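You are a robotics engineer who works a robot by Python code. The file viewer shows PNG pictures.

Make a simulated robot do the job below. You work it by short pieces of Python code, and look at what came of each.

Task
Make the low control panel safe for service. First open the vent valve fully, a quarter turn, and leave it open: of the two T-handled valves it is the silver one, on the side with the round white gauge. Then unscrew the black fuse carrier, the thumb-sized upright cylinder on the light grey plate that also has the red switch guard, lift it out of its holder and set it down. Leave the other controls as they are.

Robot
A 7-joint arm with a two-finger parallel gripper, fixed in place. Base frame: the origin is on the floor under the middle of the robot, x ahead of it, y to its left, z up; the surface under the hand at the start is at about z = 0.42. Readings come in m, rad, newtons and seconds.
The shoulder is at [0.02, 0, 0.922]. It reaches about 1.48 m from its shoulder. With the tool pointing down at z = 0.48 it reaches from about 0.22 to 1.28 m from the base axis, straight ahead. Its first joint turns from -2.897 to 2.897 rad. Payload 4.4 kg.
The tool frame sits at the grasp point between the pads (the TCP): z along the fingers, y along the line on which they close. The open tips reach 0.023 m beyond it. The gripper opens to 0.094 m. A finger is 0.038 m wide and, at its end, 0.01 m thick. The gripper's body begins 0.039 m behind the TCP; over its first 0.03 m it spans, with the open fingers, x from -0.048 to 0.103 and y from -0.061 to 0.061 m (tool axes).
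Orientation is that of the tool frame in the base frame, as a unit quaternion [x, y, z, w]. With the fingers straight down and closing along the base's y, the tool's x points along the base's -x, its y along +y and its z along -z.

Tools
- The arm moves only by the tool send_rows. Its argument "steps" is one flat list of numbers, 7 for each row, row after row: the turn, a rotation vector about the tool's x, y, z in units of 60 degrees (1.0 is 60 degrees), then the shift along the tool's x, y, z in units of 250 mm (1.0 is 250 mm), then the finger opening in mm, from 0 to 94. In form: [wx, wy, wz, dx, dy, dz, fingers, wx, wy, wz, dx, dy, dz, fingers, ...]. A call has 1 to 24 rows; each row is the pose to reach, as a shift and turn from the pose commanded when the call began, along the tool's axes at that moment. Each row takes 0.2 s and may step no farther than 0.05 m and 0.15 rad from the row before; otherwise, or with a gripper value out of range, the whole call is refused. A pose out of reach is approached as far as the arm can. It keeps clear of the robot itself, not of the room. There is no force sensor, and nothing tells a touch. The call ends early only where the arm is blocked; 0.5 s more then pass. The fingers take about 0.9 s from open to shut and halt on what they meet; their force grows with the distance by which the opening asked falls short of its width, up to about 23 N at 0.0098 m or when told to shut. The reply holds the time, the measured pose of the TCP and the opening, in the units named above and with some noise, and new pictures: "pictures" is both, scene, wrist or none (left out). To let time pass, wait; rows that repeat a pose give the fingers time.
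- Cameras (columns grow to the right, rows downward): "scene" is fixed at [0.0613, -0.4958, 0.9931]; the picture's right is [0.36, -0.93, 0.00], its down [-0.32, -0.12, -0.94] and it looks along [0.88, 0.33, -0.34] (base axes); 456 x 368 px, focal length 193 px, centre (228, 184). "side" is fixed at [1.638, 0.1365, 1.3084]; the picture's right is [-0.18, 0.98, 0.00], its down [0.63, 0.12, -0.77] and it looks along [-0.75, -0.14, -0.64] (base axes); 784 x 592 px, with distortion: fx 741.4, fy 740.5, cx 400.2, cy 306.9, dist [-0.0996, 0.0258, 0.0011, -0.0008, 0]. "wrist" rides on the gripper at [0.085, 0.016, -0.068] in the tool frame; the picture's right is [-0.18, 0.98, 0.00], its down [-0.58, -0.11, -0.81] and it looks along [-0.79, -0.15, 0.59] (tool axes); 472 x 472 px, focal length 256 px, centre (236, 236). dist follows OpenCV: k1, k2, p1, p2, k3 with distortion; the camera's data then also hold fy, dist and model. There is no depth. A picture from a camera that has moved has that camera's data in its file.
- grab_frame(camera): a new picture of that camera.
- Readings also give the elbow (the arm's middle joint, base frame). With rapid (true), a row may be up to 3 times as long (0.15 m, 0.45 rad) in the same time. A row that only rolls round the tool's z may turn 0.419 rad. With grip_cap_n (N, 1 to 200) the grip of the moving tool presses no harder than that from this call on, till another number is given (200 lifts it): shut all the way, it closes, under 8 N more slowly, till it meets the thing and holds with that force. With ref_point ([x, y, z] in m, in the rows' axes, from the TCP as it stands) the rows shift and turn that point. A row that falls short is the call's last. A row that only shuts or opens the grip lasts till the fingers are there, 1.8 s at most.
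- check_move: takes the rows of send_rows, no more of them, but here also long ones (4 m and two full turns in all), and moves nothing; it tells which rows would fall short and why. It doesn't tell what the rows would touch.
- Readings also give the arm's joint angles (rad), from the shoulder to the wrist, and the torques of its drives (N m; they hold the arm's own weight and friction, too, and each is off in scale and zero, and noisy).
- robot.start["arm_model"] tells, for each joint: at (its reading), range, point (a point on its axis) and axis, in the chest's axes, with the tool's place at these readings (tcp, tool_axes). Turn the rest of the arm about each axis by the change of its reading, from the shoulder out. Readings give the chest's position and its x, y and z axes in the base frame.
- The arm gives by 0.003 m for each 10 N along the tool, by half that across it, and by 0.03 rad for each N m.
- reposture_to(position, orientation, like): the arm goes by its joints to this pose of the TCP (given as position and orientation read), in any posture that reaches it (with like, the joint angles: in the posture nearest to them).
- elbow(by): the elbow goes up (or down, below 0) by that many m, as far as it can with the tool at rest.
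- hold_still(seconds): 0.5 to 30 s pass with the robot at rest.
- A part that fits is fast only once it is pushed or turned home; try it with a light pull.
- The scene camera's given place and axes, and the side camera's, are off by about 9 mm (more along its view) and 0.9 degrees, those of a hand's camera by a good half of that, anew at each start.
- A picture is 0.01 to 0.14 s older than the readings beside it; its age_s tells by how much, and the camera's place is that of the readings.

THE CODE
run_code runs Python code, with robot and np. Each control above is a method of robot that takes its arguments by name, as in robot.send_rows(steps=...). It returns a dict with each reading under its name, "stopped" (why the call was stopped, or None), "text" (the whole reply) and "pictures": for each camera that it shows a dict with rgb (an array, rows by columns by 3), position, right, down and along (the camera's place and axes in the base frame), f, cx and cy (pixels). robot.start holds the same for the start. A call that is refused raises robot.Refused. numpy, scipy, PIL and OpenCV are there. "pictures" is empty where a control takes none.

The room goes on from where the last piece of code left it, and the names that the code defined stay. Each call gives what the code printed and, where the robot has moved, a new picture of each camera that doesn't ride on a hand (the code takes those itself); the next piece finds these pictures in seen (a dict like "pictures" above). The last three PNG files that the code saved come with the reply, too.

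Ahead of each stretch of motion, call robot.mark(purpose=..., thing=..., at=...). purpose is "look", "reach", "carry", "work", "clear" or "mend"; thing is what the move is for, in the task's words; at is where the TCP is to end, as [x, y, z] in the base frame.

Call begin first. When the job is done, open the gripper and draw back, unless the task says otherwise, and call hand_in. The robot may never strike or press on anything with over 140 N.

Request:
begin()

```text
The code runs in /workdir/runs/start0.
time: 0.0
position: [0.8518, -0.0923, 0.7437]
orientation: [0.0, 1.0, 0.0, 0.0]
grip_width: 0.0941
joint angles: [0.11, 0.459, 0.415, 1.662, -0.003, 0.607, -0.108]
joint torques: [2.58, -57.65, -36.63, -18.71, 0.04, -0.21, 0.21]
elbow: [0.4579, -0.0494, 1.4057]
chest position: [-0.0007, 0.0001, 0.9224]
chest axes: [[1.0, 0.0004, 0.0], [-0.0004, 1.0, 0.0], [0.0, 0.0, 1.0]]
at 0 s; pictures: scene, side
```

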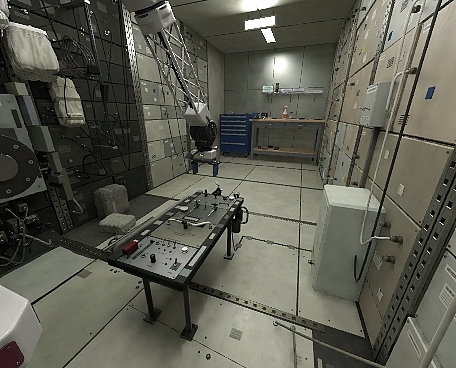

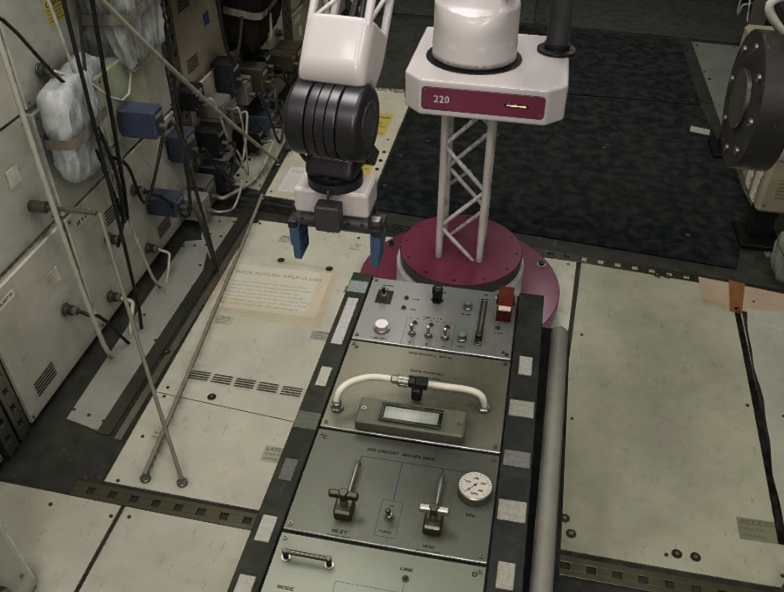

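```python
import numpy as np, cv2
from PIL import Image
print(robot.start.keys())
print(robot.start['arm_model'])
print(robot.start['text'])
P={}
for c in ['scene','side','wrist']:
    r=robot.grab_frame(camera=c)
    p=r['pictures'][c]; P[c]=p
    print(c,{k:v for k,v in p.items() if k!='rgb'})
def crop(p,box,s,name):
    im=Image.fromarray(p['rgb']).crop(box)
    im=im.resize((im.width*s,im.height*s),Image.BICUBIC); im.save(name)
crop(P['side'],(270,260,570,592),4,'a.png')
crop(P['scene'],(100,170,260,300),7,'b.png')
crop(P['wrist'],(0,0,472,472),2,'c.png')
```

```text
dict_keys(['stopped', 'text', 'time', 'position', 'orientation', 'grip_width', 'joint angles', 'joint torques', 'elbow', 'chest position', 'chest axes', 'pictures', 'arm_model'])
{'at': [0.11083, 0.45937, 0.41452, 1.66068, -0.00349, 0.60668, -0.10769], 'range': [[-2.86234, 2.86234], [-1.46608, 2.05949], [-0.45379, 1.65806], [0.03491, 2.56563], [-2.86234, 2.86234], [-2.00713, 2.00713], [-3.00197, 3.00197]], 'point': [[0.02, 0.0, -0.2219], [0.02, 0.0, 0.0], [0.1689, -0.0166, 0.303], [0.4577, -0.0487, 0.4824], [0.6109, -0.0657, 0.3463], [0.8515, -0.0925, -0.0022], [0.8515, -0.0926, -0.0722]], 'axis': [[0.0, 0.0, -1.0], [0.1105, 0.9939, 0.0], [0.1105, 0.9939, 0.0], [0.1105, 0.9939, 0.0], [0.5669, -0.0631, -0.8213], [0.1077, 0.9942, -0.002], [0.0002, -0.002, -1.0]], 'slides': [False, False, False, False, False, False, False], 'tcp': [0.8515, -0.0928, -0.1792], 'tool_axes': [[-1.0, 0.0002, -0.0002], [0.0002, 1.0, -0.002], [0.0002, -0.002, -1.0]]}
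time: 0.0
position: [0.8518, -0.0923, 0.7437]
orientation: [0.0, 1.0, 0.0, 0.0]
grip_width: 0.0941
joint angles: [0.11, 0.459, 0.415, 1.662, -0.003, 0.607, -0.108]
joint torques: [2.58, -57.65, -36.63, -18.71, 0.04, -0.21, 0.21]
elbow: [0.4579, -0.0494, 1.4057]
chest position: [-0.0007, 0.0001, 0.9224]
chest axes: [[1.0, 0.0004, 0.0], [-0.0004, 1.0, 0.0], [0.0, 0.0, 1.0]]
scene {'position': array([ 0.0613, -0.4958,  0.9931]), 'right': array([ 0.3556, -0.9346,  0.    ]), 'down': array([-0.3153, -0.1199, -0.9414]), 'along': array([ 0.8799,  0.3347, -0.3373]), 'f': 192.8, 'cx': 228.0, 'cy': 184.0, 'age_s': 0.069}
side {'position': array([1.638 , 0.1365, 1.3084]), 'right': array([-0.1835,  0.983 ,  0.    ]), 'down': array([ 0.6297,  0.1176, -0.7679]), 'along': array([-0.7549, -0.1409, -0.6406]), 'f': 741.4, 'cx': 400.2, 'cy': 306.9, 'fy': 740.5, 'dist': array([-0.0996,  0.0258,  0.0011, -0.0008,  0.    ]), 'model': 'radial', 'age_s': 0.109}
wrist {'position': array([ 0.7666, -0.0761,  0.8117]), 'right': array([ 0.1838,  0.9829, -0.0015]), 'down': array([ 0.5811, -0.1073,  0.8067]), 'along': array([ 0.7929, -0.1492, -0.5908]), 'f': 255.9, 'cx': 236.0, 'cy': 236.0, 'age_s': 0.049}
at 0 s; pictures: a.png, b.png, c.png
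```

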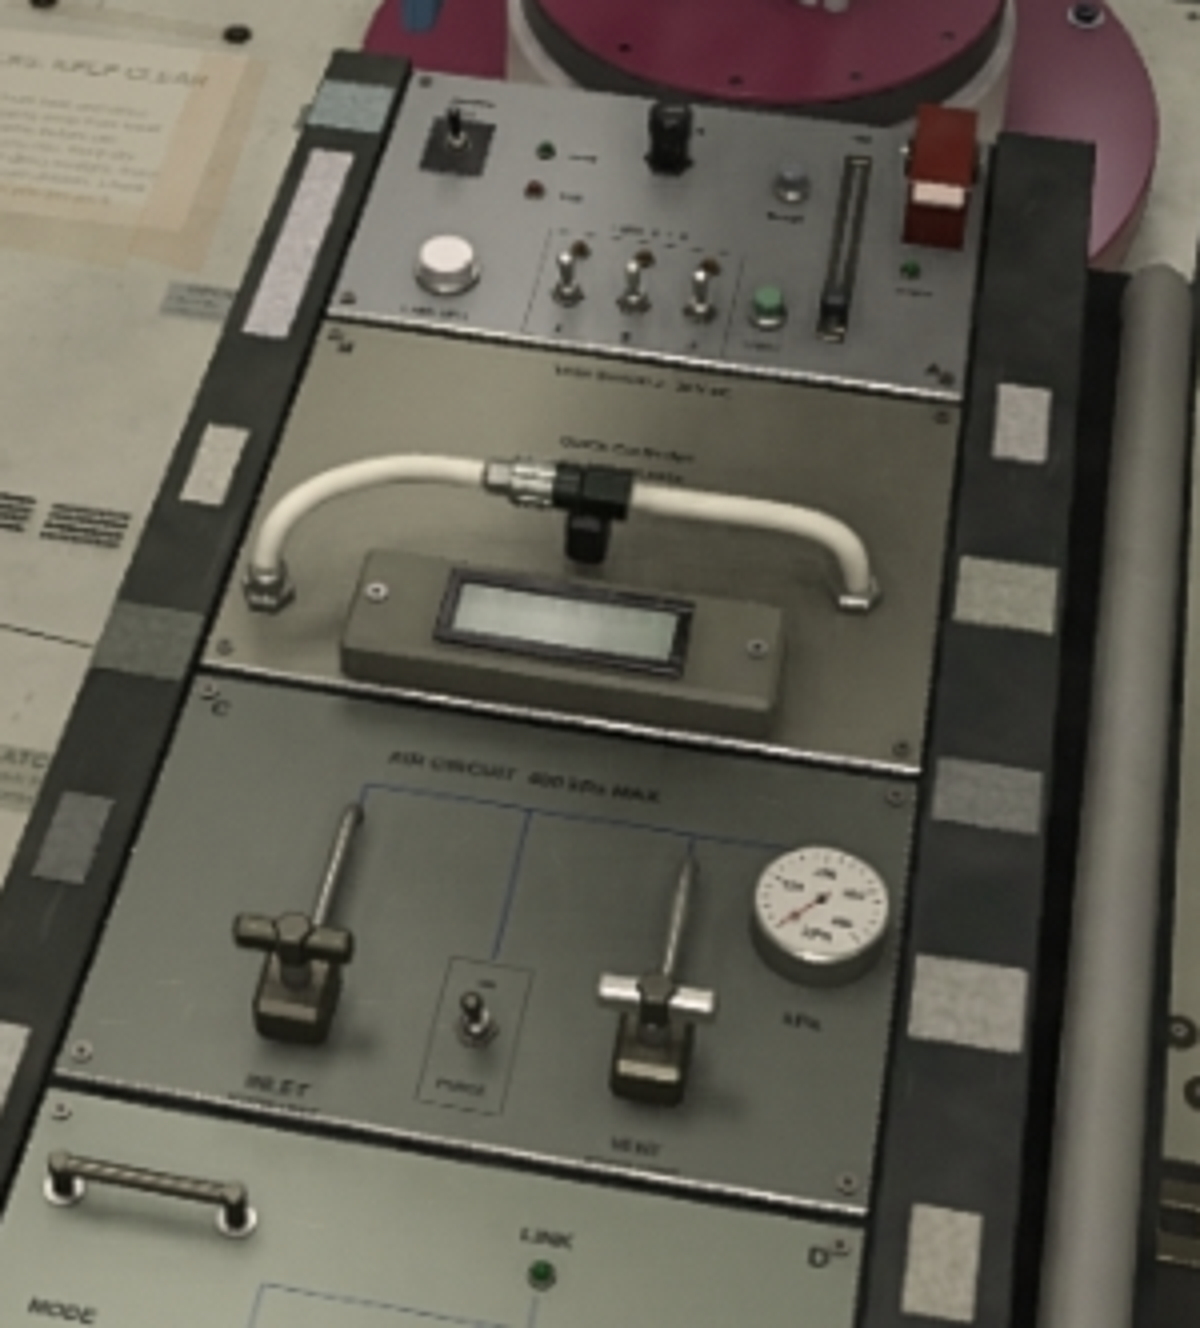

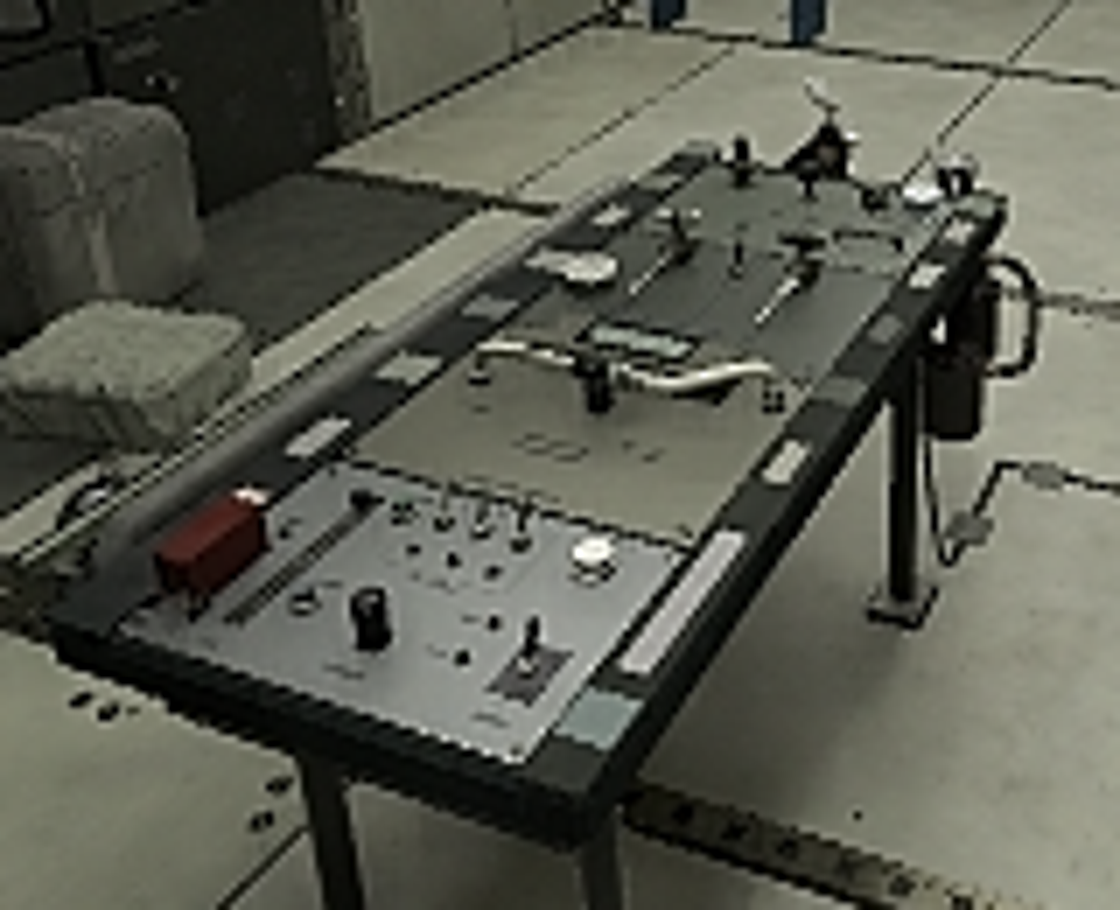

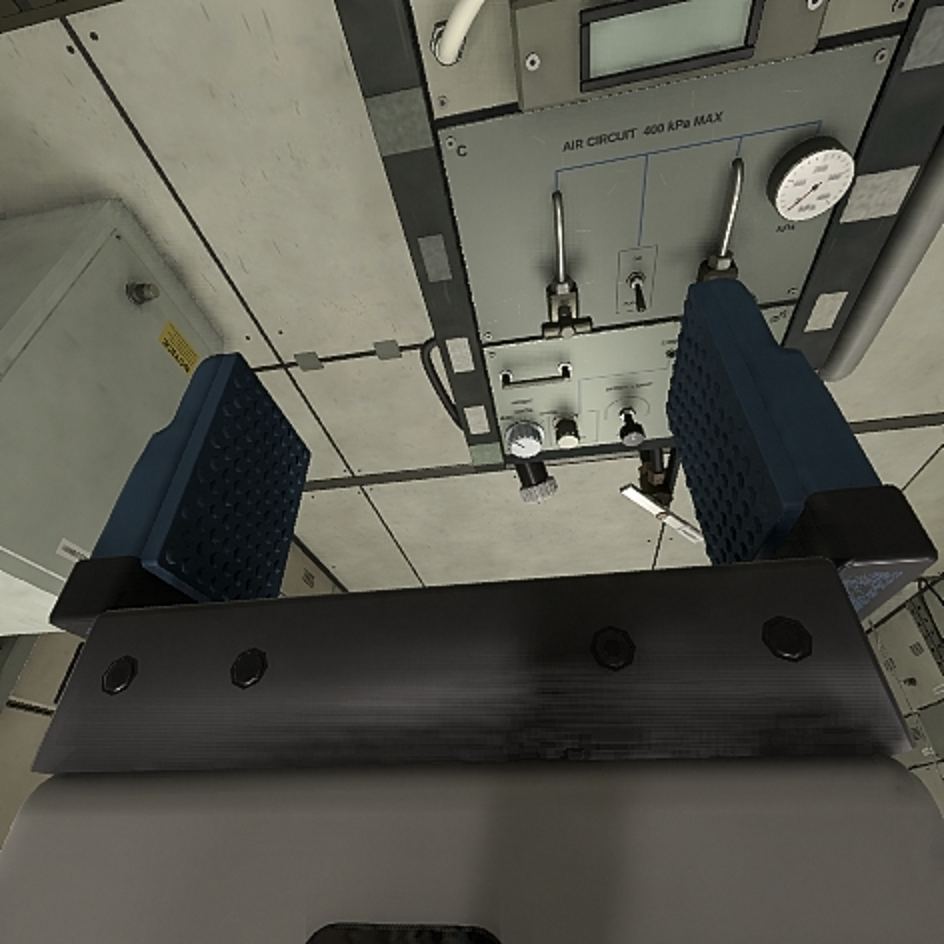

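```python
from PIL import ImageDraw
from scipy.spatial.transform import Rotation as R
def ray(p,u,v):
    fy=p.get('fy',p['f'])
    if 'dist' in p:
        K=np.array([[p['f'],0,p['cx']],[0,fy,p['cy']],[0,0,1]])
        x,y=cv2.undistortPoints(np.array([[[u,v]]],float),K,np.array(p['dist'],float))[0,0]
    else:
        x,y=(u-p['cx'])/p['f'],(v-p['cy'])/fy
    d=x*np.array(p['right'])+y*np.array(p['down'])+np.array(p['along'])
    return np.array(p['position']),d/np.linalg.norm(d)
def proj(p,X):
    d=np.array(X)-p['position']
    x,y,z=d@p['right'],d@p['down'],d@p['along']
    x/=z;y/=z
    if 'dist' in p:
        k1,k2,p1,p2,k3=p['dist']; r2=x*x+y*y
        f=1+k1*r2+k2*r2*r2+k3*r2**3
        x,y=x*f+2*p1*x*y+p2*(r2+2*x*x), y*f+p1*(r2+2*y*y)+2*p2*x*y
    return np.array([p['f']*x+p['cx'],p.get('fy',p['f'])*y+p['cy']])
def tri(obs):
    A=np.zeros((3,3));b=np.zeros(3);L=[]
    for p,u,v in obs:
        o,d=ray(p,u,v);M=np.eye(3)-np.outer(d,d);A+=M;b+=M@o;L.append((o,M))
    X=np.linalg.solve(A,b)
    return X,[round(float(np.linalg.norm(M@(X-o))),4) for o,M in L]
def onz(p,u,v,z):
    o,d=ray(p,u,v);return o+d*(z-o[2])/d[2]
def zoom(p,box,s,name,step=10,marks=[],gain=1.0):
    a=p['rgb']
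    if gain!=1.0: a=(255*(a/255.)**(1/gain)).astype(np.uint8)
    im=Image.fromarray(a).crop(box)
    im=im.resize((im.width*s,im.height*s),Image.BICUBIC)
    d=ImageDraw.Draw(im)
    for x in range((box[0]//step+1)*step,box[2],step):
        X=(x-box[0]+0.5)*s; d.line([(X,0),(X,8)],fill=(255,255,0)); d.text((X+2,8),str(x),fill=(255,255,0))
    for y in range((box[1]//step+1)*step,box[3],step):
        Y=(y-box[1]+0.5)*s; d.line([(0,Y),(8,Y)],fill=(255,255,0)); d.text((10,Y-5),str(y),fill=(255,255,0))
    for m in marks:
        X=(m[0]-box[0]+0.5)*s;Y=(m[1]-box[1]+0.5)*s
        d.line([(X-5,Y),(X+5,Y)],fill=(255,0,0));d.line([(X,Y-5),(X,Y+5)],fill=(255,0,0))
    im.save(name)
zoom(P['side'],(320,460,510,560),6,'a.png')
zoom(P['wrist'],(230,50,440,200),6,'b.png')
zoom(P['side'],(360,270,530,370),7,'c.png',gain=1.5)
```

```text
at 0 s; pictures: a.png, b.png, c.png
```

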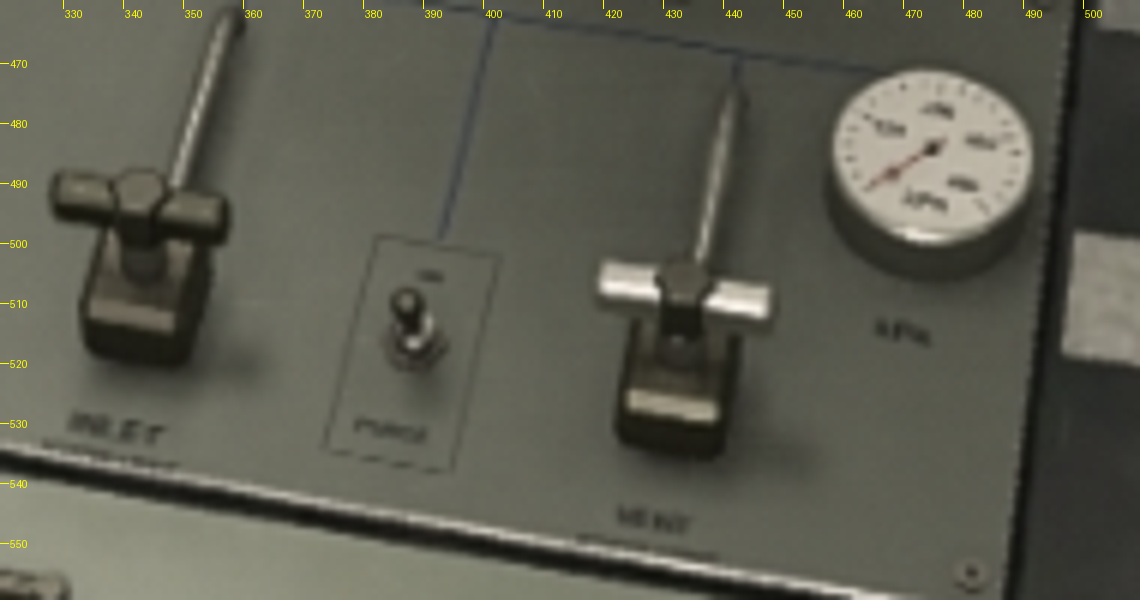

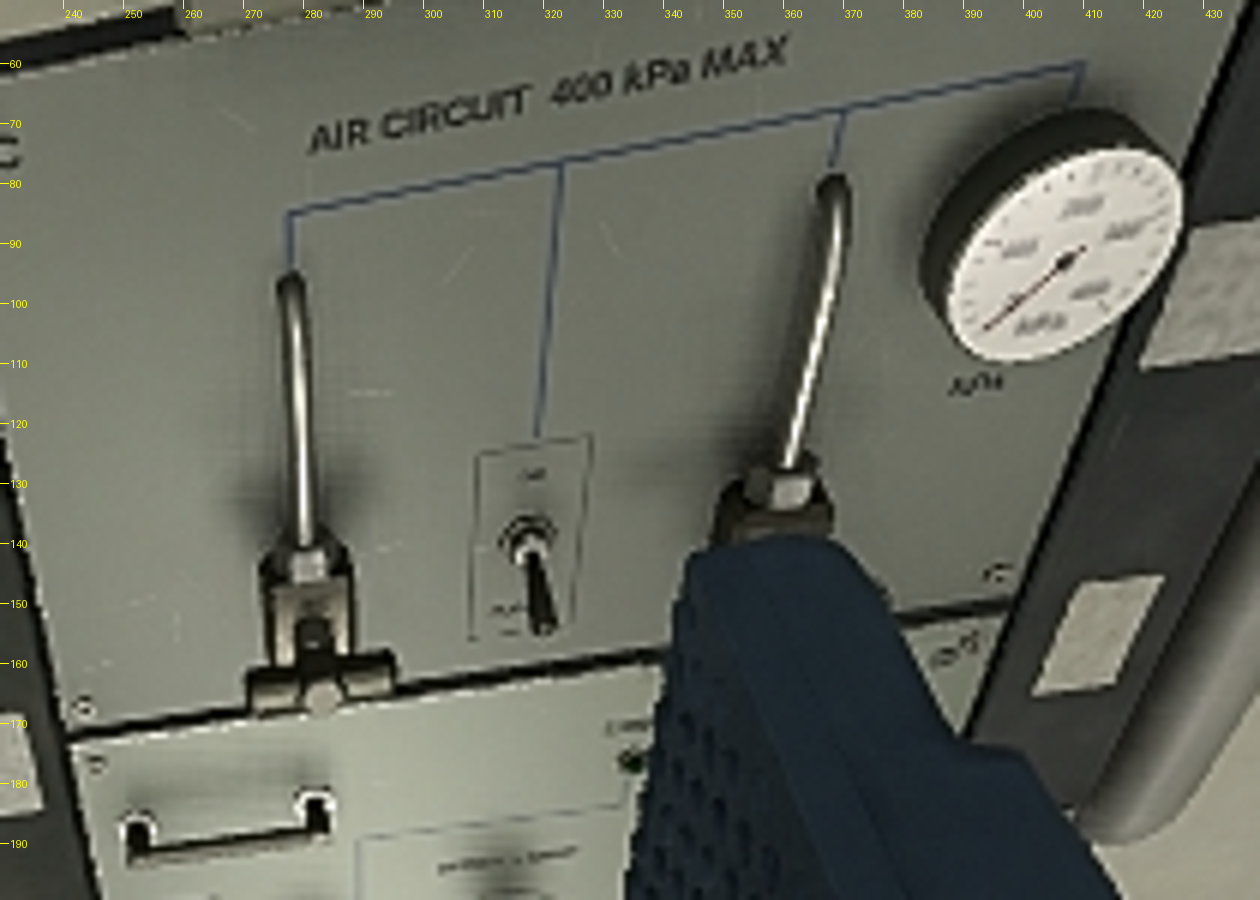

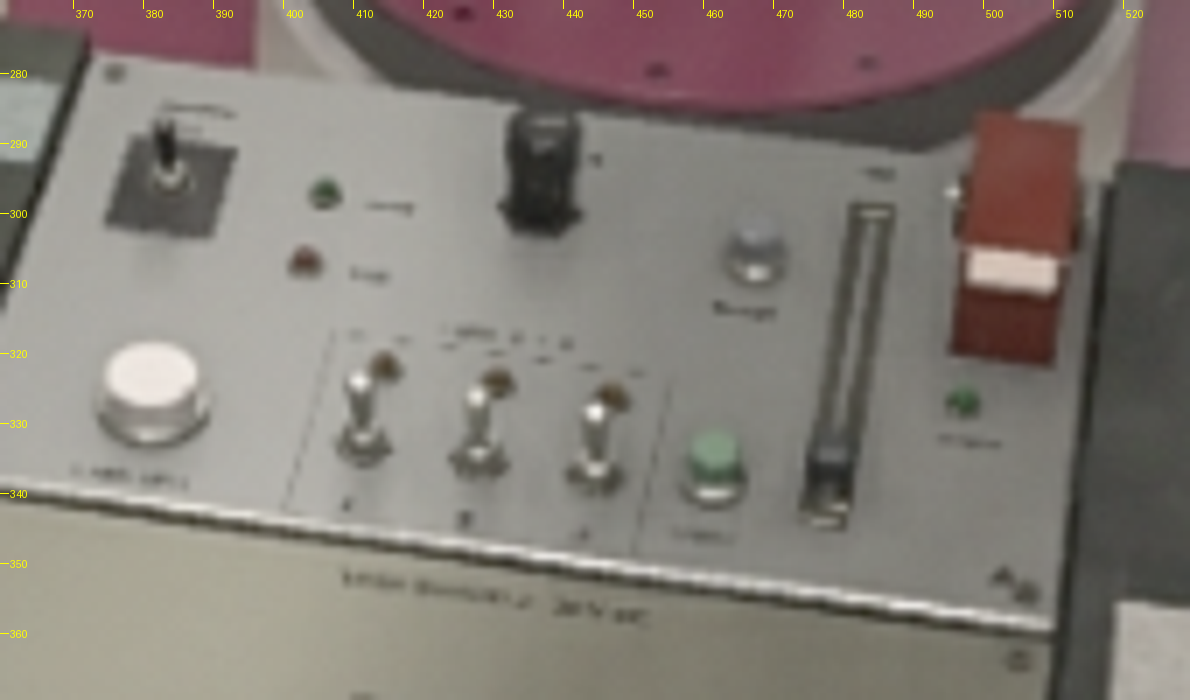

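```python
S,W,C=P['side'],P['wrist'],P['scene']
def f2(x,y,box,s): return (box[0]+x/s-0.5, box[1]+y/s-0.5)
bs=(320,460);bw=(230,50)
pairs={'gauge':((932,148),(1064,262)),'inlet top':((139,188),(322,697)),'T vent':((738,52),(843,111)),'T mid':((494,19),(561,163)),
'line end':((442,240),(538,437)),'screw':((970,573),(997,574)),'boxTL':((376,235),(477,456)),'boxTR':((499,256),(592,435))}
for k,(a,b) in pairs.items():
    print(k,*tri([(S,*f2(*a,bs,6)),(W,*f2(*b,bw,6))]))
zoom(C,(110,225,205,285),12,'a.png',gain=1.4)
zoom(C,(160,180,250,235),12,'b.png',gain=1.4)
```

```text
gauge [0.97991487 0.1251467  0.43676728] [0.0026, 0.0026]
inlet top [ 1.04901489 -0.05177989  0.46813512] [0.0017, 0.0017]
T vent [0.94550424 0.07422553 0.41809934] [0.0027, 0.0027]
T mid [0.94559729 0.0123949  0.41651043] [0.0026, 0.0026]
line end [1.01412636 0.01218009 0.41720403] [0.0023, 0.0023]
screw [1.08143798 0.14638289 0.41806051] [0.0025, 0.0025]
boxTL [ 1.01624026 -0.00372391  0.41788964] [0.0021, 0.0021]
boxTR [1.01614492 0.02643877 0.41729545] [0.0023, 0.0023]
at 0 s; pictures: a.png, b.png
```

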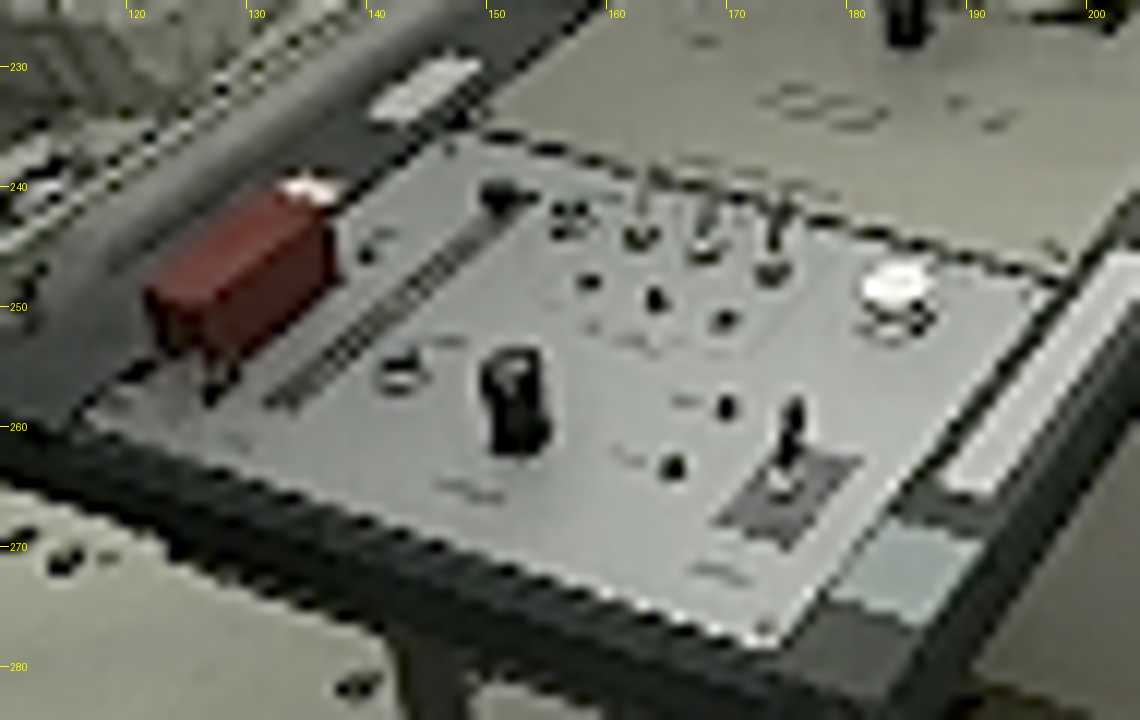

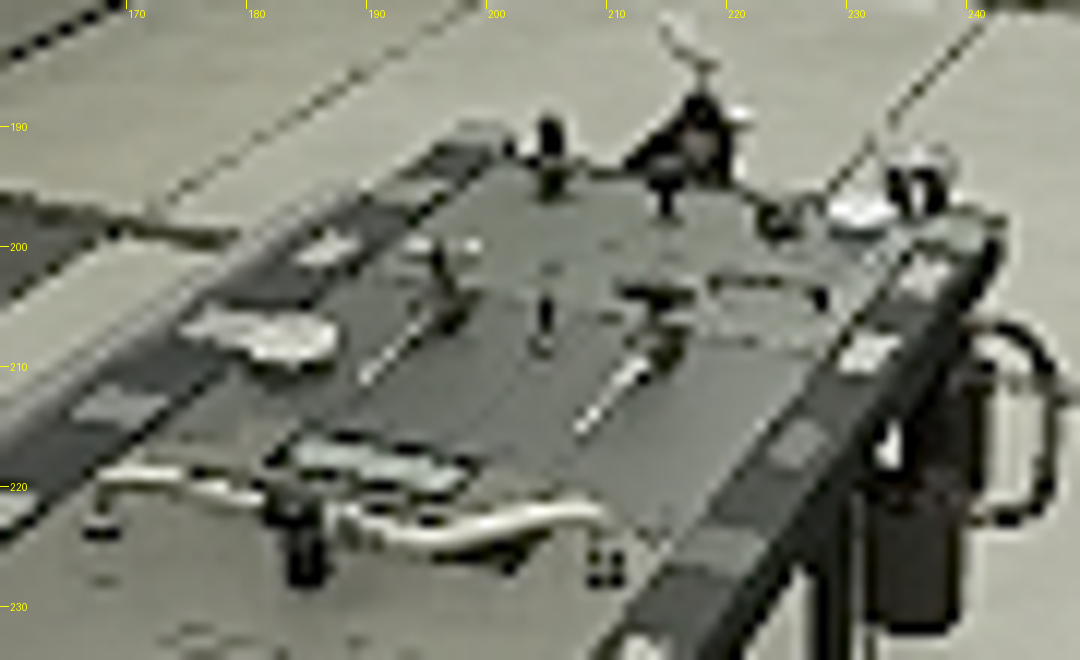

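```python
for k,a in {'vent top':(684,279),'L':(599,277),'R':(771,299),'inL':(53,190),'inR':(229,212)}.items():
    print(k,onz(S,*f2(*a,bs,6),0.468 if 'top' in k else 0.464))
bs2=(360,270);bc=(110,225)
pairs={'fuse top':((543,126),(511,372)),'fuse base':((540,213),(520,432)),'led g':((325,194),(672,467)),'led r':((305,262),(726,408)),'white':((151,376),(897,283)),'corner':((89,49),(775,650)),'corner2':((1052,625),(455,125)),'tog':((169,180),(783,480))}
for k,(a,b) in pairs.items():
    print(k,*tri([(S,*f2(*a,bs2,7)),(C,*f2(*b,bc,12))]), onz(S,*f2(*a,bs2,7),0.418),onz(C,*f2(*b,bc,12),0.418))
```

```text
vent top [1.0508167  0.07255225 0.468     ]
L [1.05095503 0.05332252 0.464     ]
R [1.04981833 0.09227903 0.464     ]
inL [ 1.05059749 -0.07367246  0.464     ]
inR [ 1.04898787 -0.03262323  0.464     ]
fuse top [0.552649   0.01208481 0.45222564] [0.009, 0.009] [5.17897533e-01 6.86685534e-05 4.18000000e-01] [0.58322435 0.05569261 0.418     ]
fuse base [0.55487223 0.01343361 0.42464225] [0.01, 0.01] [0.55572011 0.00481588 0.418     ] [0.55980226 0.03129421 0.418     ]
led g [ 0.5596823  -0.04522476  0.42519354] [0.0092, 0.0092] [ 0.55837996 -0.05390939  0.418     ] [ 0.56475786 -0.02919877  0.418     ]
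led r [ 0.58954709 -0.04506843  0.42560902] [0.0093, 0.0093] [ 0.58782354 -0.05403663  0.418     ] [ 0.59540238 -0.02860679  0.418     ]
white [ 0.6562037  -0.07261495  0.43740946] [0.0094, 0.0094] [ 0.64092343 -0.08514064  0.418     ] [ 0.67549675 -0.04742883  0.418     ]
corner [ 0.50825362 -0.12231575  0.42413633] [0.0084, 0.0084] [ 0.5067165 -0.1308056  0.418    ] [ 0.51131828 -0.10940401  0.418     ]
corner2 [0.68888685 0.16207885 0.42472811] [0.0113, 0.0113] [0.69202986 0.15326447 0.418     ] [0.69734353 0.18506035 0.418     ]
tog [ 0.56556018 -0.0864632   0.42837292] [0.0096, 0.0096] [ 0.56022067 -0.09685259  0.418     ] [ 0.57315038 -0.06841594  0.418     ]
at 0 s; pictures: none, as the robot has not moved
```

```python
R0=R.from_quat([0,1,0,0])
def Ryaw(a): return R.from_euler('z',a,degrees=True)*R0
cmd={'p':np.array([0.8517,-0.0925,0.7436]),'yaw':0.0,'g':94.0}
def rows_for(path):
    Rc=Ryaw(cmd['yaw']);out=[]
    for p,yaw,g in path:
        d=Rc.inv().apply(np.array(p)-cmd['p'])/0.25
        out+= [0,0,-(yaw-cmd['yaw'])/60.,*map(float,d),float(g)]
    return out
def ease(n,ramp=0.3):
    t=np.linspace(0,1,2001); v=np.minimum(1,np.minimum(t,1-t)/ramp); v=0.5-0.5*np.cos(np.pi*v)
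    s=np.cumsum(v); s/=s[-1]
    return np.interp(np.arange(1,n+1)/n,t,s)
def line(p=None,yaw=None,g=None,n=8,ramp=0.3):
    p=cmd['p'] if p is None else np.array(p,float); yaw=cmd['yaw'] if yaw is None else yaw; g=cmd['g'] if g is None else g
    return [(cmd['p']+s*(p-cmd['p']),cmd['yaw']+s*(yaw-cmd['yaw']),cmd['g']+s*(g-cmd['g'])) for s in ease(n,ramp)]
def state(r):
    Rm=R.from_quat(r['orientation']); e=(Rm*R0.inv()).as_euler('zyx',degrees=True)
    print('t',r['time'],'pos',r['position'],'yaw/tilt',np.round(e,2),'grip',r['grip_width'],'stopped',r['stopped'])
    print('  q',r['joint angles'],'tau',r['joint torques'])
    print('  cmd',np.round(cmd['p'],4),cmd['yaw'],cmd['g'])
def go(path,pictures='wrist',**kw):
    r=robot.send_rows(steps=rows_for(path),pictures=pictures,**kw)
    cmd['p']=np.array(path[-1][0],float);cmd['yaw']=float(path[-1][1]);cmd['g']=float(path[-1][2])
    state(r);return r
path=line([1.050,0.073,0.55],-90,50,n=15,ramp=0.25)
print(robot.check_move(steps=rows_for(path))['text'])
robot.mark(purpose='reach',thing='vent valve',at=[1.050,0.073,0.472])
r=go(path)
W1=robot.grab_frame(camera='wrist')['pictures']['wrist']
zoom(W1,(0,0,472,472),2,'a.png',step=50)
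zoom(W1,(150,40,330,220),6,'b.png',marks=[proj(W1,[1.050,0.073,0.468])])
```

```text
every row is in reach
t 4.0 pos [1.0494, 0.0716, 0.5492] yaw/tilt [-90.   0.  -0.] grip 0.0502 stopped None
  q [-0.07, 0.913, 0.353, 1.203, 0.0, 0.67, 1.641] tau [1.9, -75.59, -41.94, -20.32, -0.01, -0.23, 0.18]
  cmd [1.05  0.073 0.55 ] -90.0 50.0
at 4 s; pictures: scene, side, a.png, b.png
```

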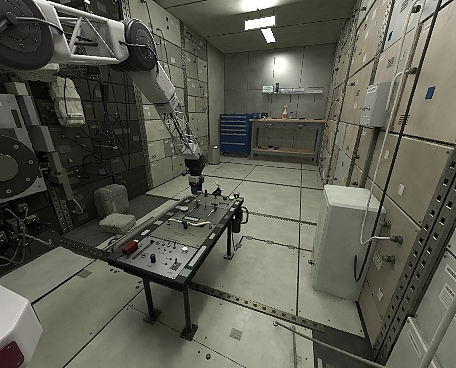

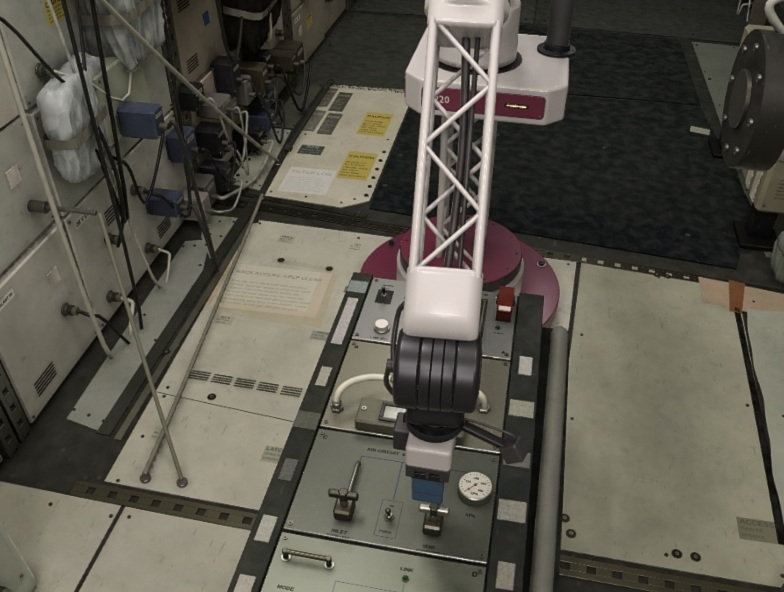

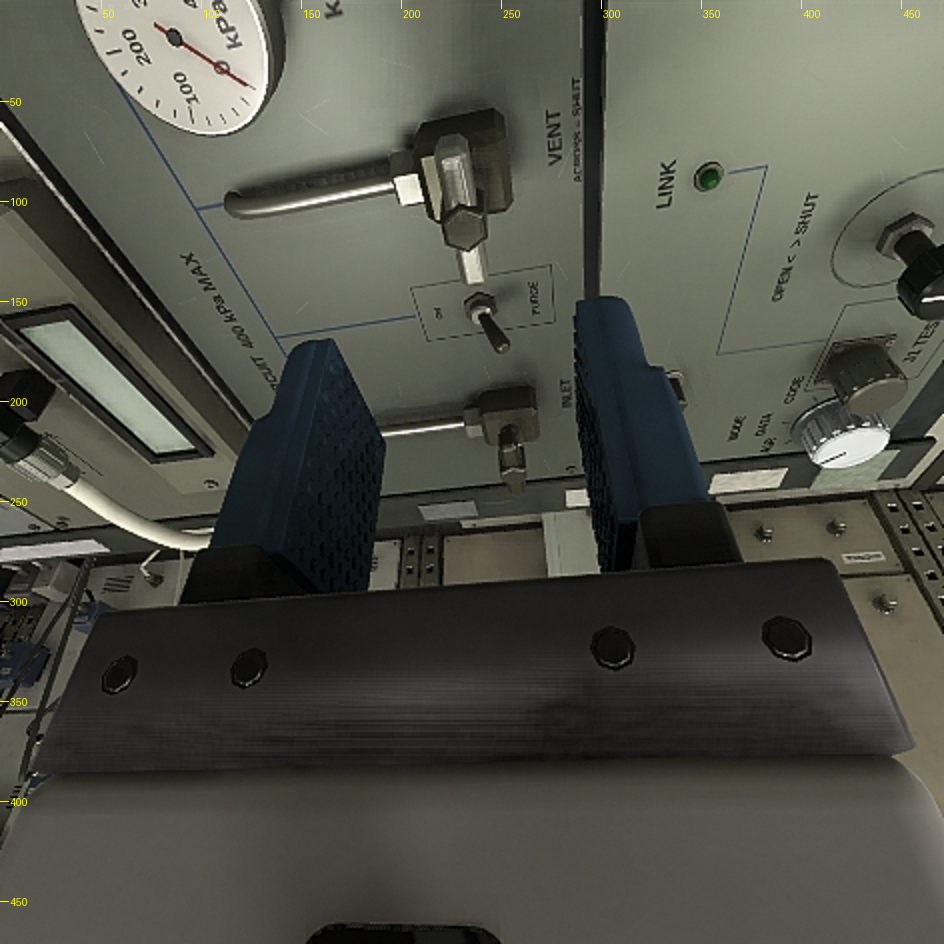

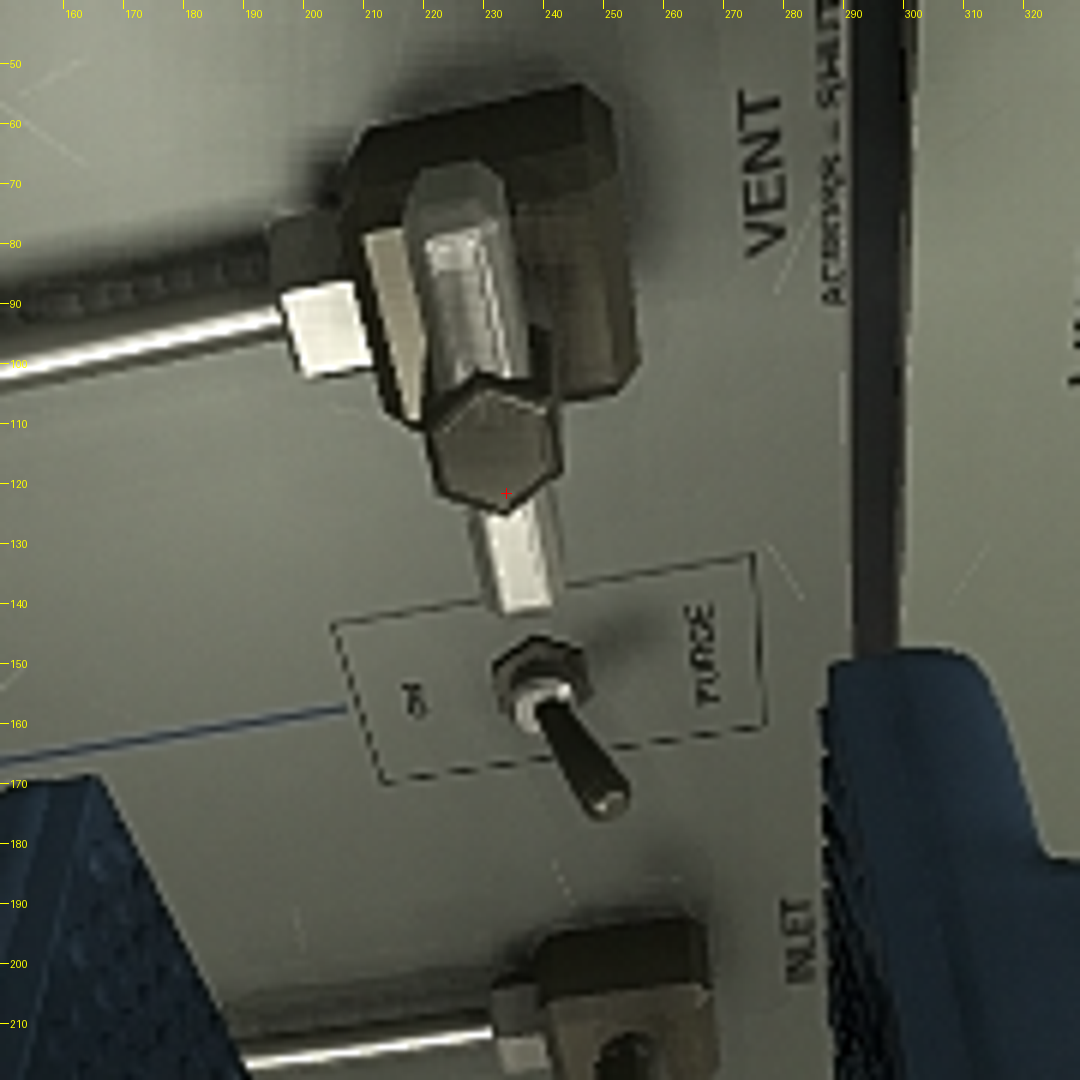

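```python
zoom(W1,(60,0,220,180),6,'a.png')
zoom(W1,(220,60,400,260),5,'b.png')
S1=seen['side']
zoom(S1,(370,400,520,600),6,'c.png',gain=1.3)
print({k:v for k,v in W1.items() if k!='rgb'})
```

```text
{'position': array([1.0665, 0.1567, 0.6178]), 'right': array([ 0.9828, -0.1848,  0.0034]), 'down': array([-0.112 , -0.5811,  0.8061]), 'along': array([-0.147 , -0.7925, -0.5918]), 'f': 255.9, 'cx': 236.0, 'cy': 236.0, 'age_s': 0.027}
at 4 s; pictures: a.png, b.png, c.png
```

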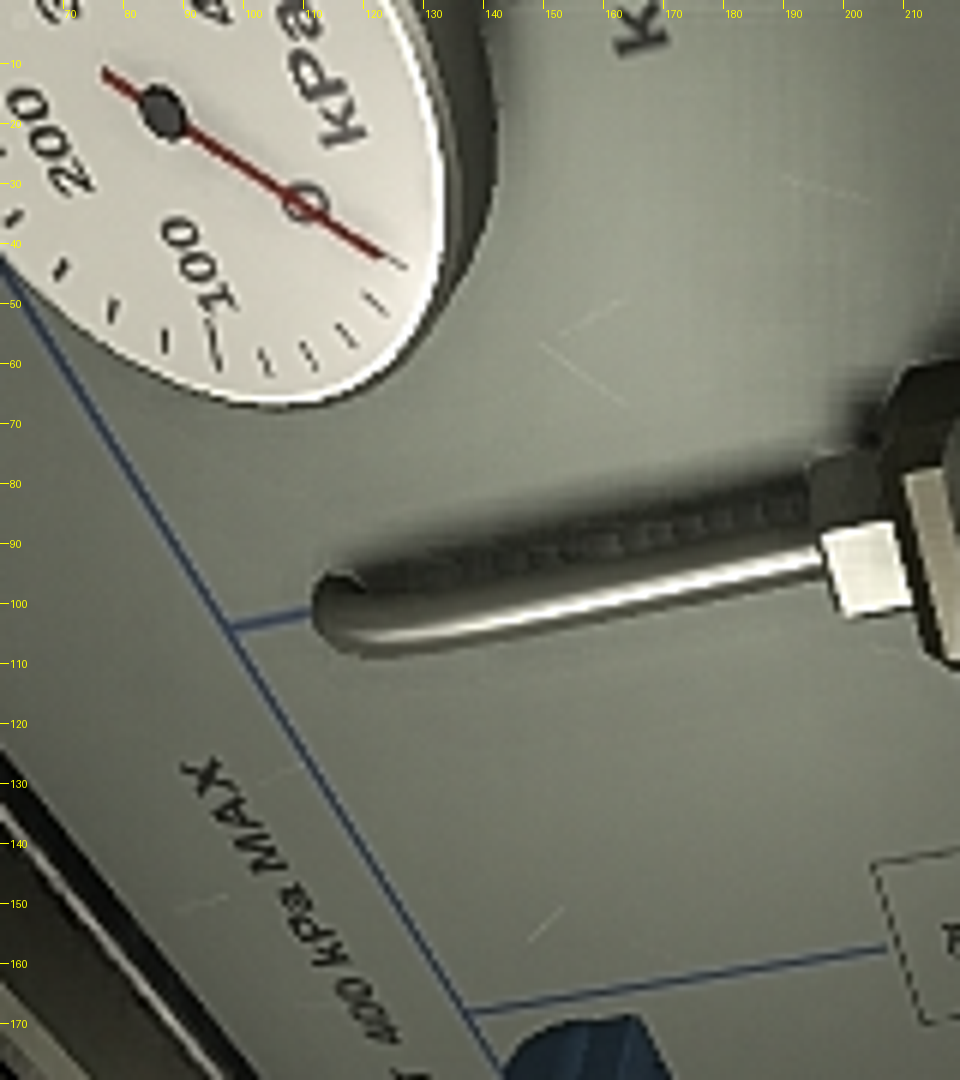

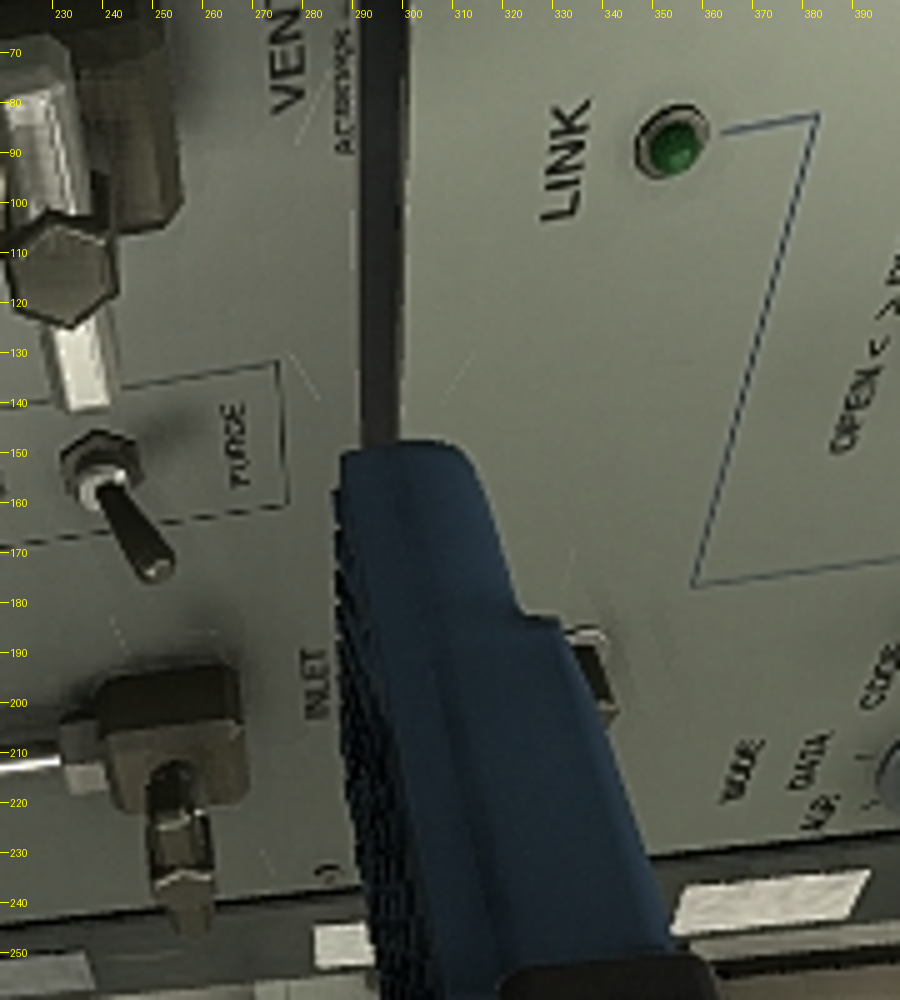

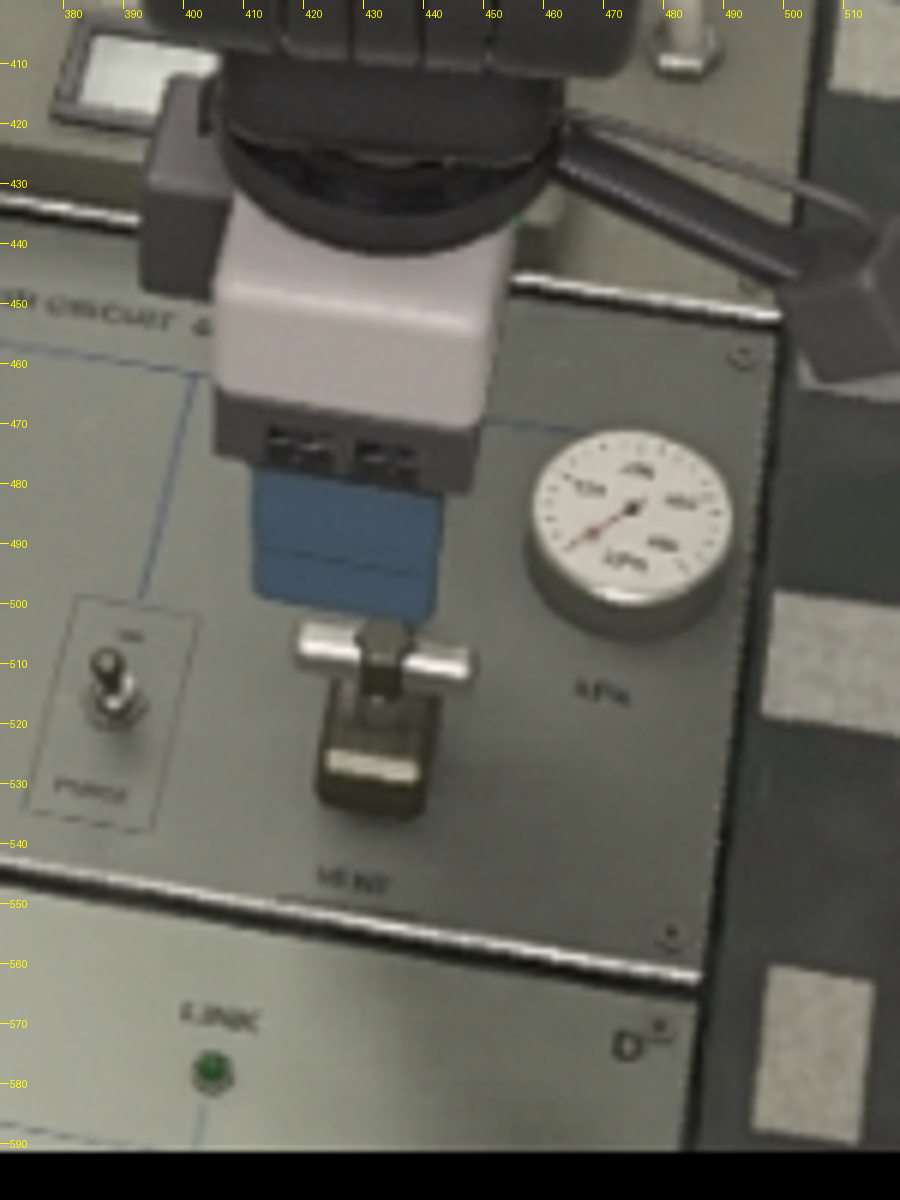

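```python
from scipy.optimize import least_squares
def c2(x,y,box,s): return (box[0]+x/s, box[1]+y/s)
views={'S':(S,'side'),'W':(W,'wrist'),'W1':(W1,'wrist'),'C':(C,'scene')}
obs=[]
def add(name,view,xy,sig=0.5): obs.append((name,view,np.array(xy,float),sig))
for k,(a,b) in {'gauge':((932,148),(1064,262)),'inlet top':((139,188),(322,697)),'T vent':((738,52),(843,111)),'T mid':((494,19),(561,163)),
'line end':((442,240),(538,437)),'screw':((970,573),(997,574)),'boxTL':((376,235),(477,456)),'boxTR':((499,256),(592,435))}.items():
    add(k,'S',c2(*a,bs,6));add(k,'W',c2(*b,bw,6))
add('vent top','S',c2(684,277,bs,6));add('boxBL','S',c2(323,450,bs,6));add('boxBR','S',c2(452,471,bs,6));add('boxBL','W',c2(470,640,bw,6))
add('link','S',c2(212,1067,(370,400),6));add('link','W',c2(632,762,bw,6),1)
add('Dcorner','W',c2(358,838,bw,6),1)
b=(150,40)
add('vent top','W1',c2(496,449,b,6));add('boxTL','W1',c2(385,783,b,6));add('boxTR','W1',c2(332,626,b,6));add('boxBL','W1',c2(766,727,b,6));add('boxBR','W1',c2(754,553,b,6));add('line end','W1',c2(346,709,b,6))
b=(60,0)
add('gauge','W1',c2(163,113,b,6));add('T vent','W1',c2(232,630,b,6));add('T mid','W1',c2(468,1014,b,6))
b=(220,60)
add('link','W1',c2(677,149,b,5),1);add('Dcorner','W1',c2(692,587,b,5));add('inlet top','W1',c2(184,887,b,5),1.5)
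for k,(a,b) in pairs.items():
    add(k,'S',c2(*a,bs2,7),0.7);add(k,'C',c2(*b,bc,12),0.7)
add('gauge','C',c2(278,338,(160,180),12),1)
add('vent top','C',c2(438,238,(160,180),12),1)
flat=['T vent','T mid','line end','boxTL','boxTR','boxBL','boxBR','Dcorner','corner','corner2']
def corr(p,x):
    q=dict(p);M=np.array([p['right'],p['down'],p['along']]).T
    U,_,Vt=np.linalg.svd(M);M=U@Vt
    M2=M@R.from_rotvec(x[:3]).as_matrix()
    q['position']=np.array(p['position'])+M@x[3:6];q['right'],q['down'],q['along']=M2.T
    return q
known=[]  # (view, X world, xy, sig)
def toolpt(p,yaw,t): return np.array(p)+Ryaw(yaw).apply(t)
p1=[1.0496,0.0720,0.5494]
known+=[('S',toolpt(p1,-90,[-0.019,0.035,0.023]),c2(253,594,(370,400),6),1.5),('S',toolpt(p1,-90,[0.019,0.035,0.023]),c2(434,620,(370,400),6),1.5)]
known+=[('W1',toolpt(p1,-90,[0.018,0.0258,0.023]),c2(343,452,(220,60),5),3),('W1',toolpt(p1,-90,[0.018,-0.0258,0.023]),c2(638,1016,(60,0),6),3)]
def BA(verbose=True,use_known=True):
    names=sorted({o[0] for o in obs}); vs=list(views)
    X0=[]
    for n in names:
        oo=[(views[v][0],*xy) for nn,v,xy,s in obs if nn==n]
        X0.append(tri(oo)[0] if len(oo)>1 else onz(*oo[0],0.418))
    kinds=['wrist','side','scene'];nv=len(vs)
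    def cams(x):
        out={}
        for i,v in enumerate(vs):
            p,k=views[v];j=kinds.index(k)
            out[v]=corr(p,x[6*j:6*j+6]+(x[19+6*i:25+6*i] if k=='wrist' else 0))
        return out
    off=19+6*nv
    def res(x):
        cs=cams(x);X=x[off:].reshape(-1,3);r=[]
        for n,v,xy,s in obs: r+=list((proj(cs[v],X[names.index(n)])-xy)/s)
        if use_known:
            for v,Xw,xy,s in known: r+=list((proj(cs[v],Xw)-xy)/s)
        for j,(a,t) in enumerate([(0.006,0.003),(0.01,0.006),(0.01,0.006)]):
            r+=list(x[6*j:6*j+3]/a)+list(x[6*j+3:6*j+6]/t)
        for i in range(nv): r+=list(x[19+6*i:22+6*i]/0.002)+list(x[22+6*i:25+6*i]/0.0005)
        for n in flat:
            if n in names: r.append((X[names.index(n)][2]-x[18])/0.0005)
        return np.array(r)
    x0=np.r_[np.zeros(18),0.418,np.zeros(6*nv),np.ravel(X0)]
    s=least_squares(res,x0,x_scale=0.001,loss='soft_l1')
    cov=np.linalg.inv(s.jac.T@s.jac);sd=np.sqrt(np.diag(cov))
    X=dict(zip(names,s.x[off:].reshape(-1,3)))
    if verbose:
        print('cost',s.cost,'plate z',s.x[18],sd[18]);print(np.round(s.x[:18].reshape(3,6),4))
        for i,n in enumerate(names): print(n,np.round(X[n],4),np.round(sd[off+3*i:off+3*i+3],4))
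    return X,cams(s.x),s.x
X,cs,xx=BA(use_known=False)
for v,Xw,xy,s in known: print(v,proj(cs[v],Xw),xy)
X,cs,xx=BA()
for v,Xw,xy,s in known: print(v,proj(cs[v],Xw),xy)
```

```text
cost 4.56099441905397 plate z 0.42258025722753134 0.0036875648592127313
[[-0.0033  0.0016 -0.0005  0.0007  0.001   0.0019]
 [ 0.0028  0.0018 -0.0045  0.001  -0.     -0.0018]
 [-0.0038  0.0129  0.0014  0.0009  0.0006 -0.0003]]
Dcorner [ 1.155  -0.0348  0.4226] [0.0014 0.0014 0.0037]
T mid [0.9469 0.015  0.4224] [0.0013 0.0013 0.0037]
T vent [0.947  0.0767 0.4226] [0.0014 0.0015 0.0037]
boxBL [ 1.0778e+00 -5.0000e-04  4.2270e-01] [0.0012 0.0013 0.0037]
boxBR [1.0777 0.0293 0.4226] [0.0012 0.0013 0.0037]
boxTL [ 1.0174e+00 -5.0000e-04  4.2250e-01] [0.0012 0.0013 0.0037]
boxTR [1.0172 0.0291 0.4226] [0.0012 0.0013 0.0037]
corner [ 0.5072 -0.1264  0.4226] [0.0038 0.003  0.0037]
corner2 [0.6911 0.1575 0.4226] [0.0032 0.0027 0.0037]
fuse base [0.5556 0.0092 0.4229] [0.0039 0.0029 0.0043]
fuse top [0.5534 0.0084 0.4509] [0.0039 0.003  0.0042]
gauge [0.9809 0.1272 0.4415] [0.0015 0.0017 0.0037]
inlet top [ 1.0499 -0.0486  0.4726] [0.0013 0.0012 0.0037]
led g [ 0.5595 -0.0494  0.4235] [0.0038 0.0029 0.0042]
led r [ 0.5892 -0.0494  0.4237] [0.0038 0.0028 0.0042]
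line end [1.0152 0.0149 0.4226] [0.0012 0.0013 0.0037]
link [1.1354 0.0539 0.4254] [0.0014 0.0015 0.0037]
screw [1.0823 0.1488 0.4228] [0.0017 0.0017 0.0038]
tog [ 0.5649 -0.0912  0.4263] [0.0038 0.0029 0.0042]
vent top [1.051  0.0773 0.4732] [0.0014 0.0015 0.0037]
white [ 0.6552 -0.0776  0.4349] [0.0038 0.0026 0.0043]
S [412.58023385 500.40469388] (412.1666666666667, 499.0)
S [442.32249132 505.05549069] (442.3333333333333, 503.3333333333333)
W1 [285.32707974 143.79703152] (288.6, 150.4)
W1 [165.142645   163.22919278] (166.33333333333331, 169.33333333333334)
cost 5.31653569340471 plate z 0.41904942178183185 0.0017059295019969981
[[-0.0027  0.0032  0.0003 -0.0001 -0.0016  0.0031]
 [ 0.0016  0.0023 -0.0053  0.0008  0.0006 -0.0017]
 [-0.0058  0.0123  0.0007  0.0011  0.0014 -0.0008]]
Dcorner [ 1.1551 -0.0346  0.4191] [0.0011 0.0013 0.0018]
T mid [0.9463 0.0155 0.4189] [0.001  0.001  0.0017]
T vent [0.9465 0.0773 0.4191] [0.001  0.0011 0.0017]
boxBL [ 1.0775 -0.      0.4191] [0.0008 0.0009 0.0018]
boxBR [1.0774 0.0298 0.4191] [0.0008 0.0009 0.0017]
boxTL [ 1.017e+00 -1.000e-04  4.190e-01] [0.0009 0.0009 0.0018]
boxTR [1.0167 0.0296 0.419 ] [0.0008 0.0009 0.0017]
corner [ 0.5064 -0.1261  0.4191] [0.0036 0.0029 0.0018]
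corner2 [0.6901 0.1583 0.4191] [0.0029 0.0023 0.0018]
fuse base [0.5548 0.0097 0.4195] [0.0037 0.0027 0.0029]
fuse top [0.5526 0.0089 0.4476] [0.0037 0.0028 0.0028]
gauge [0.9803 0.128  0.4381] [0.0011 0.0011 0.0018]
inlet top [ 1.0496 -0.0483  0.4691] [0.001  0.0009 0.0019]
led g [ 0.5588 -0.049   0.4201] [0.0037 0.0027 0.0028]
led r [ 0.5885 -0.049   0.4203] [0.0037 0.0026 0.0029]
line end [1.0148 0.0153 0.419 ] [0.0008 0.0009 0.0017]
link [1.1353 0.0545 0.422 ] [0.001  0.001  0.0019]
screw [1.082  0.1496 0.4194] [0.0013 0.0011 0.0021]
tog [ 0.5642 -0.0909  0.423 ] [0.0037 0.0027 0.0028]
vent top [1.0505 0.0779 0.4697] [0.0008 0.001  0.0019]
white [ 0.6546 -0.0772  0.4316] [0.0037 0.0024 0.003 ]
S [412.22249119 499.06134806] (412.1666666666667, 499.0)
S [441.95775614 503.72890825] (442.3333333333333, 503.3333333333333)
W1 [287.53909131 149.73461706] (288.6, 150.4)
W1 [165.90926634 169.0058034 ] (166.33333333333331, 169.33333333333334)
at 4 s; pictures: none, as the robot has not moved
```

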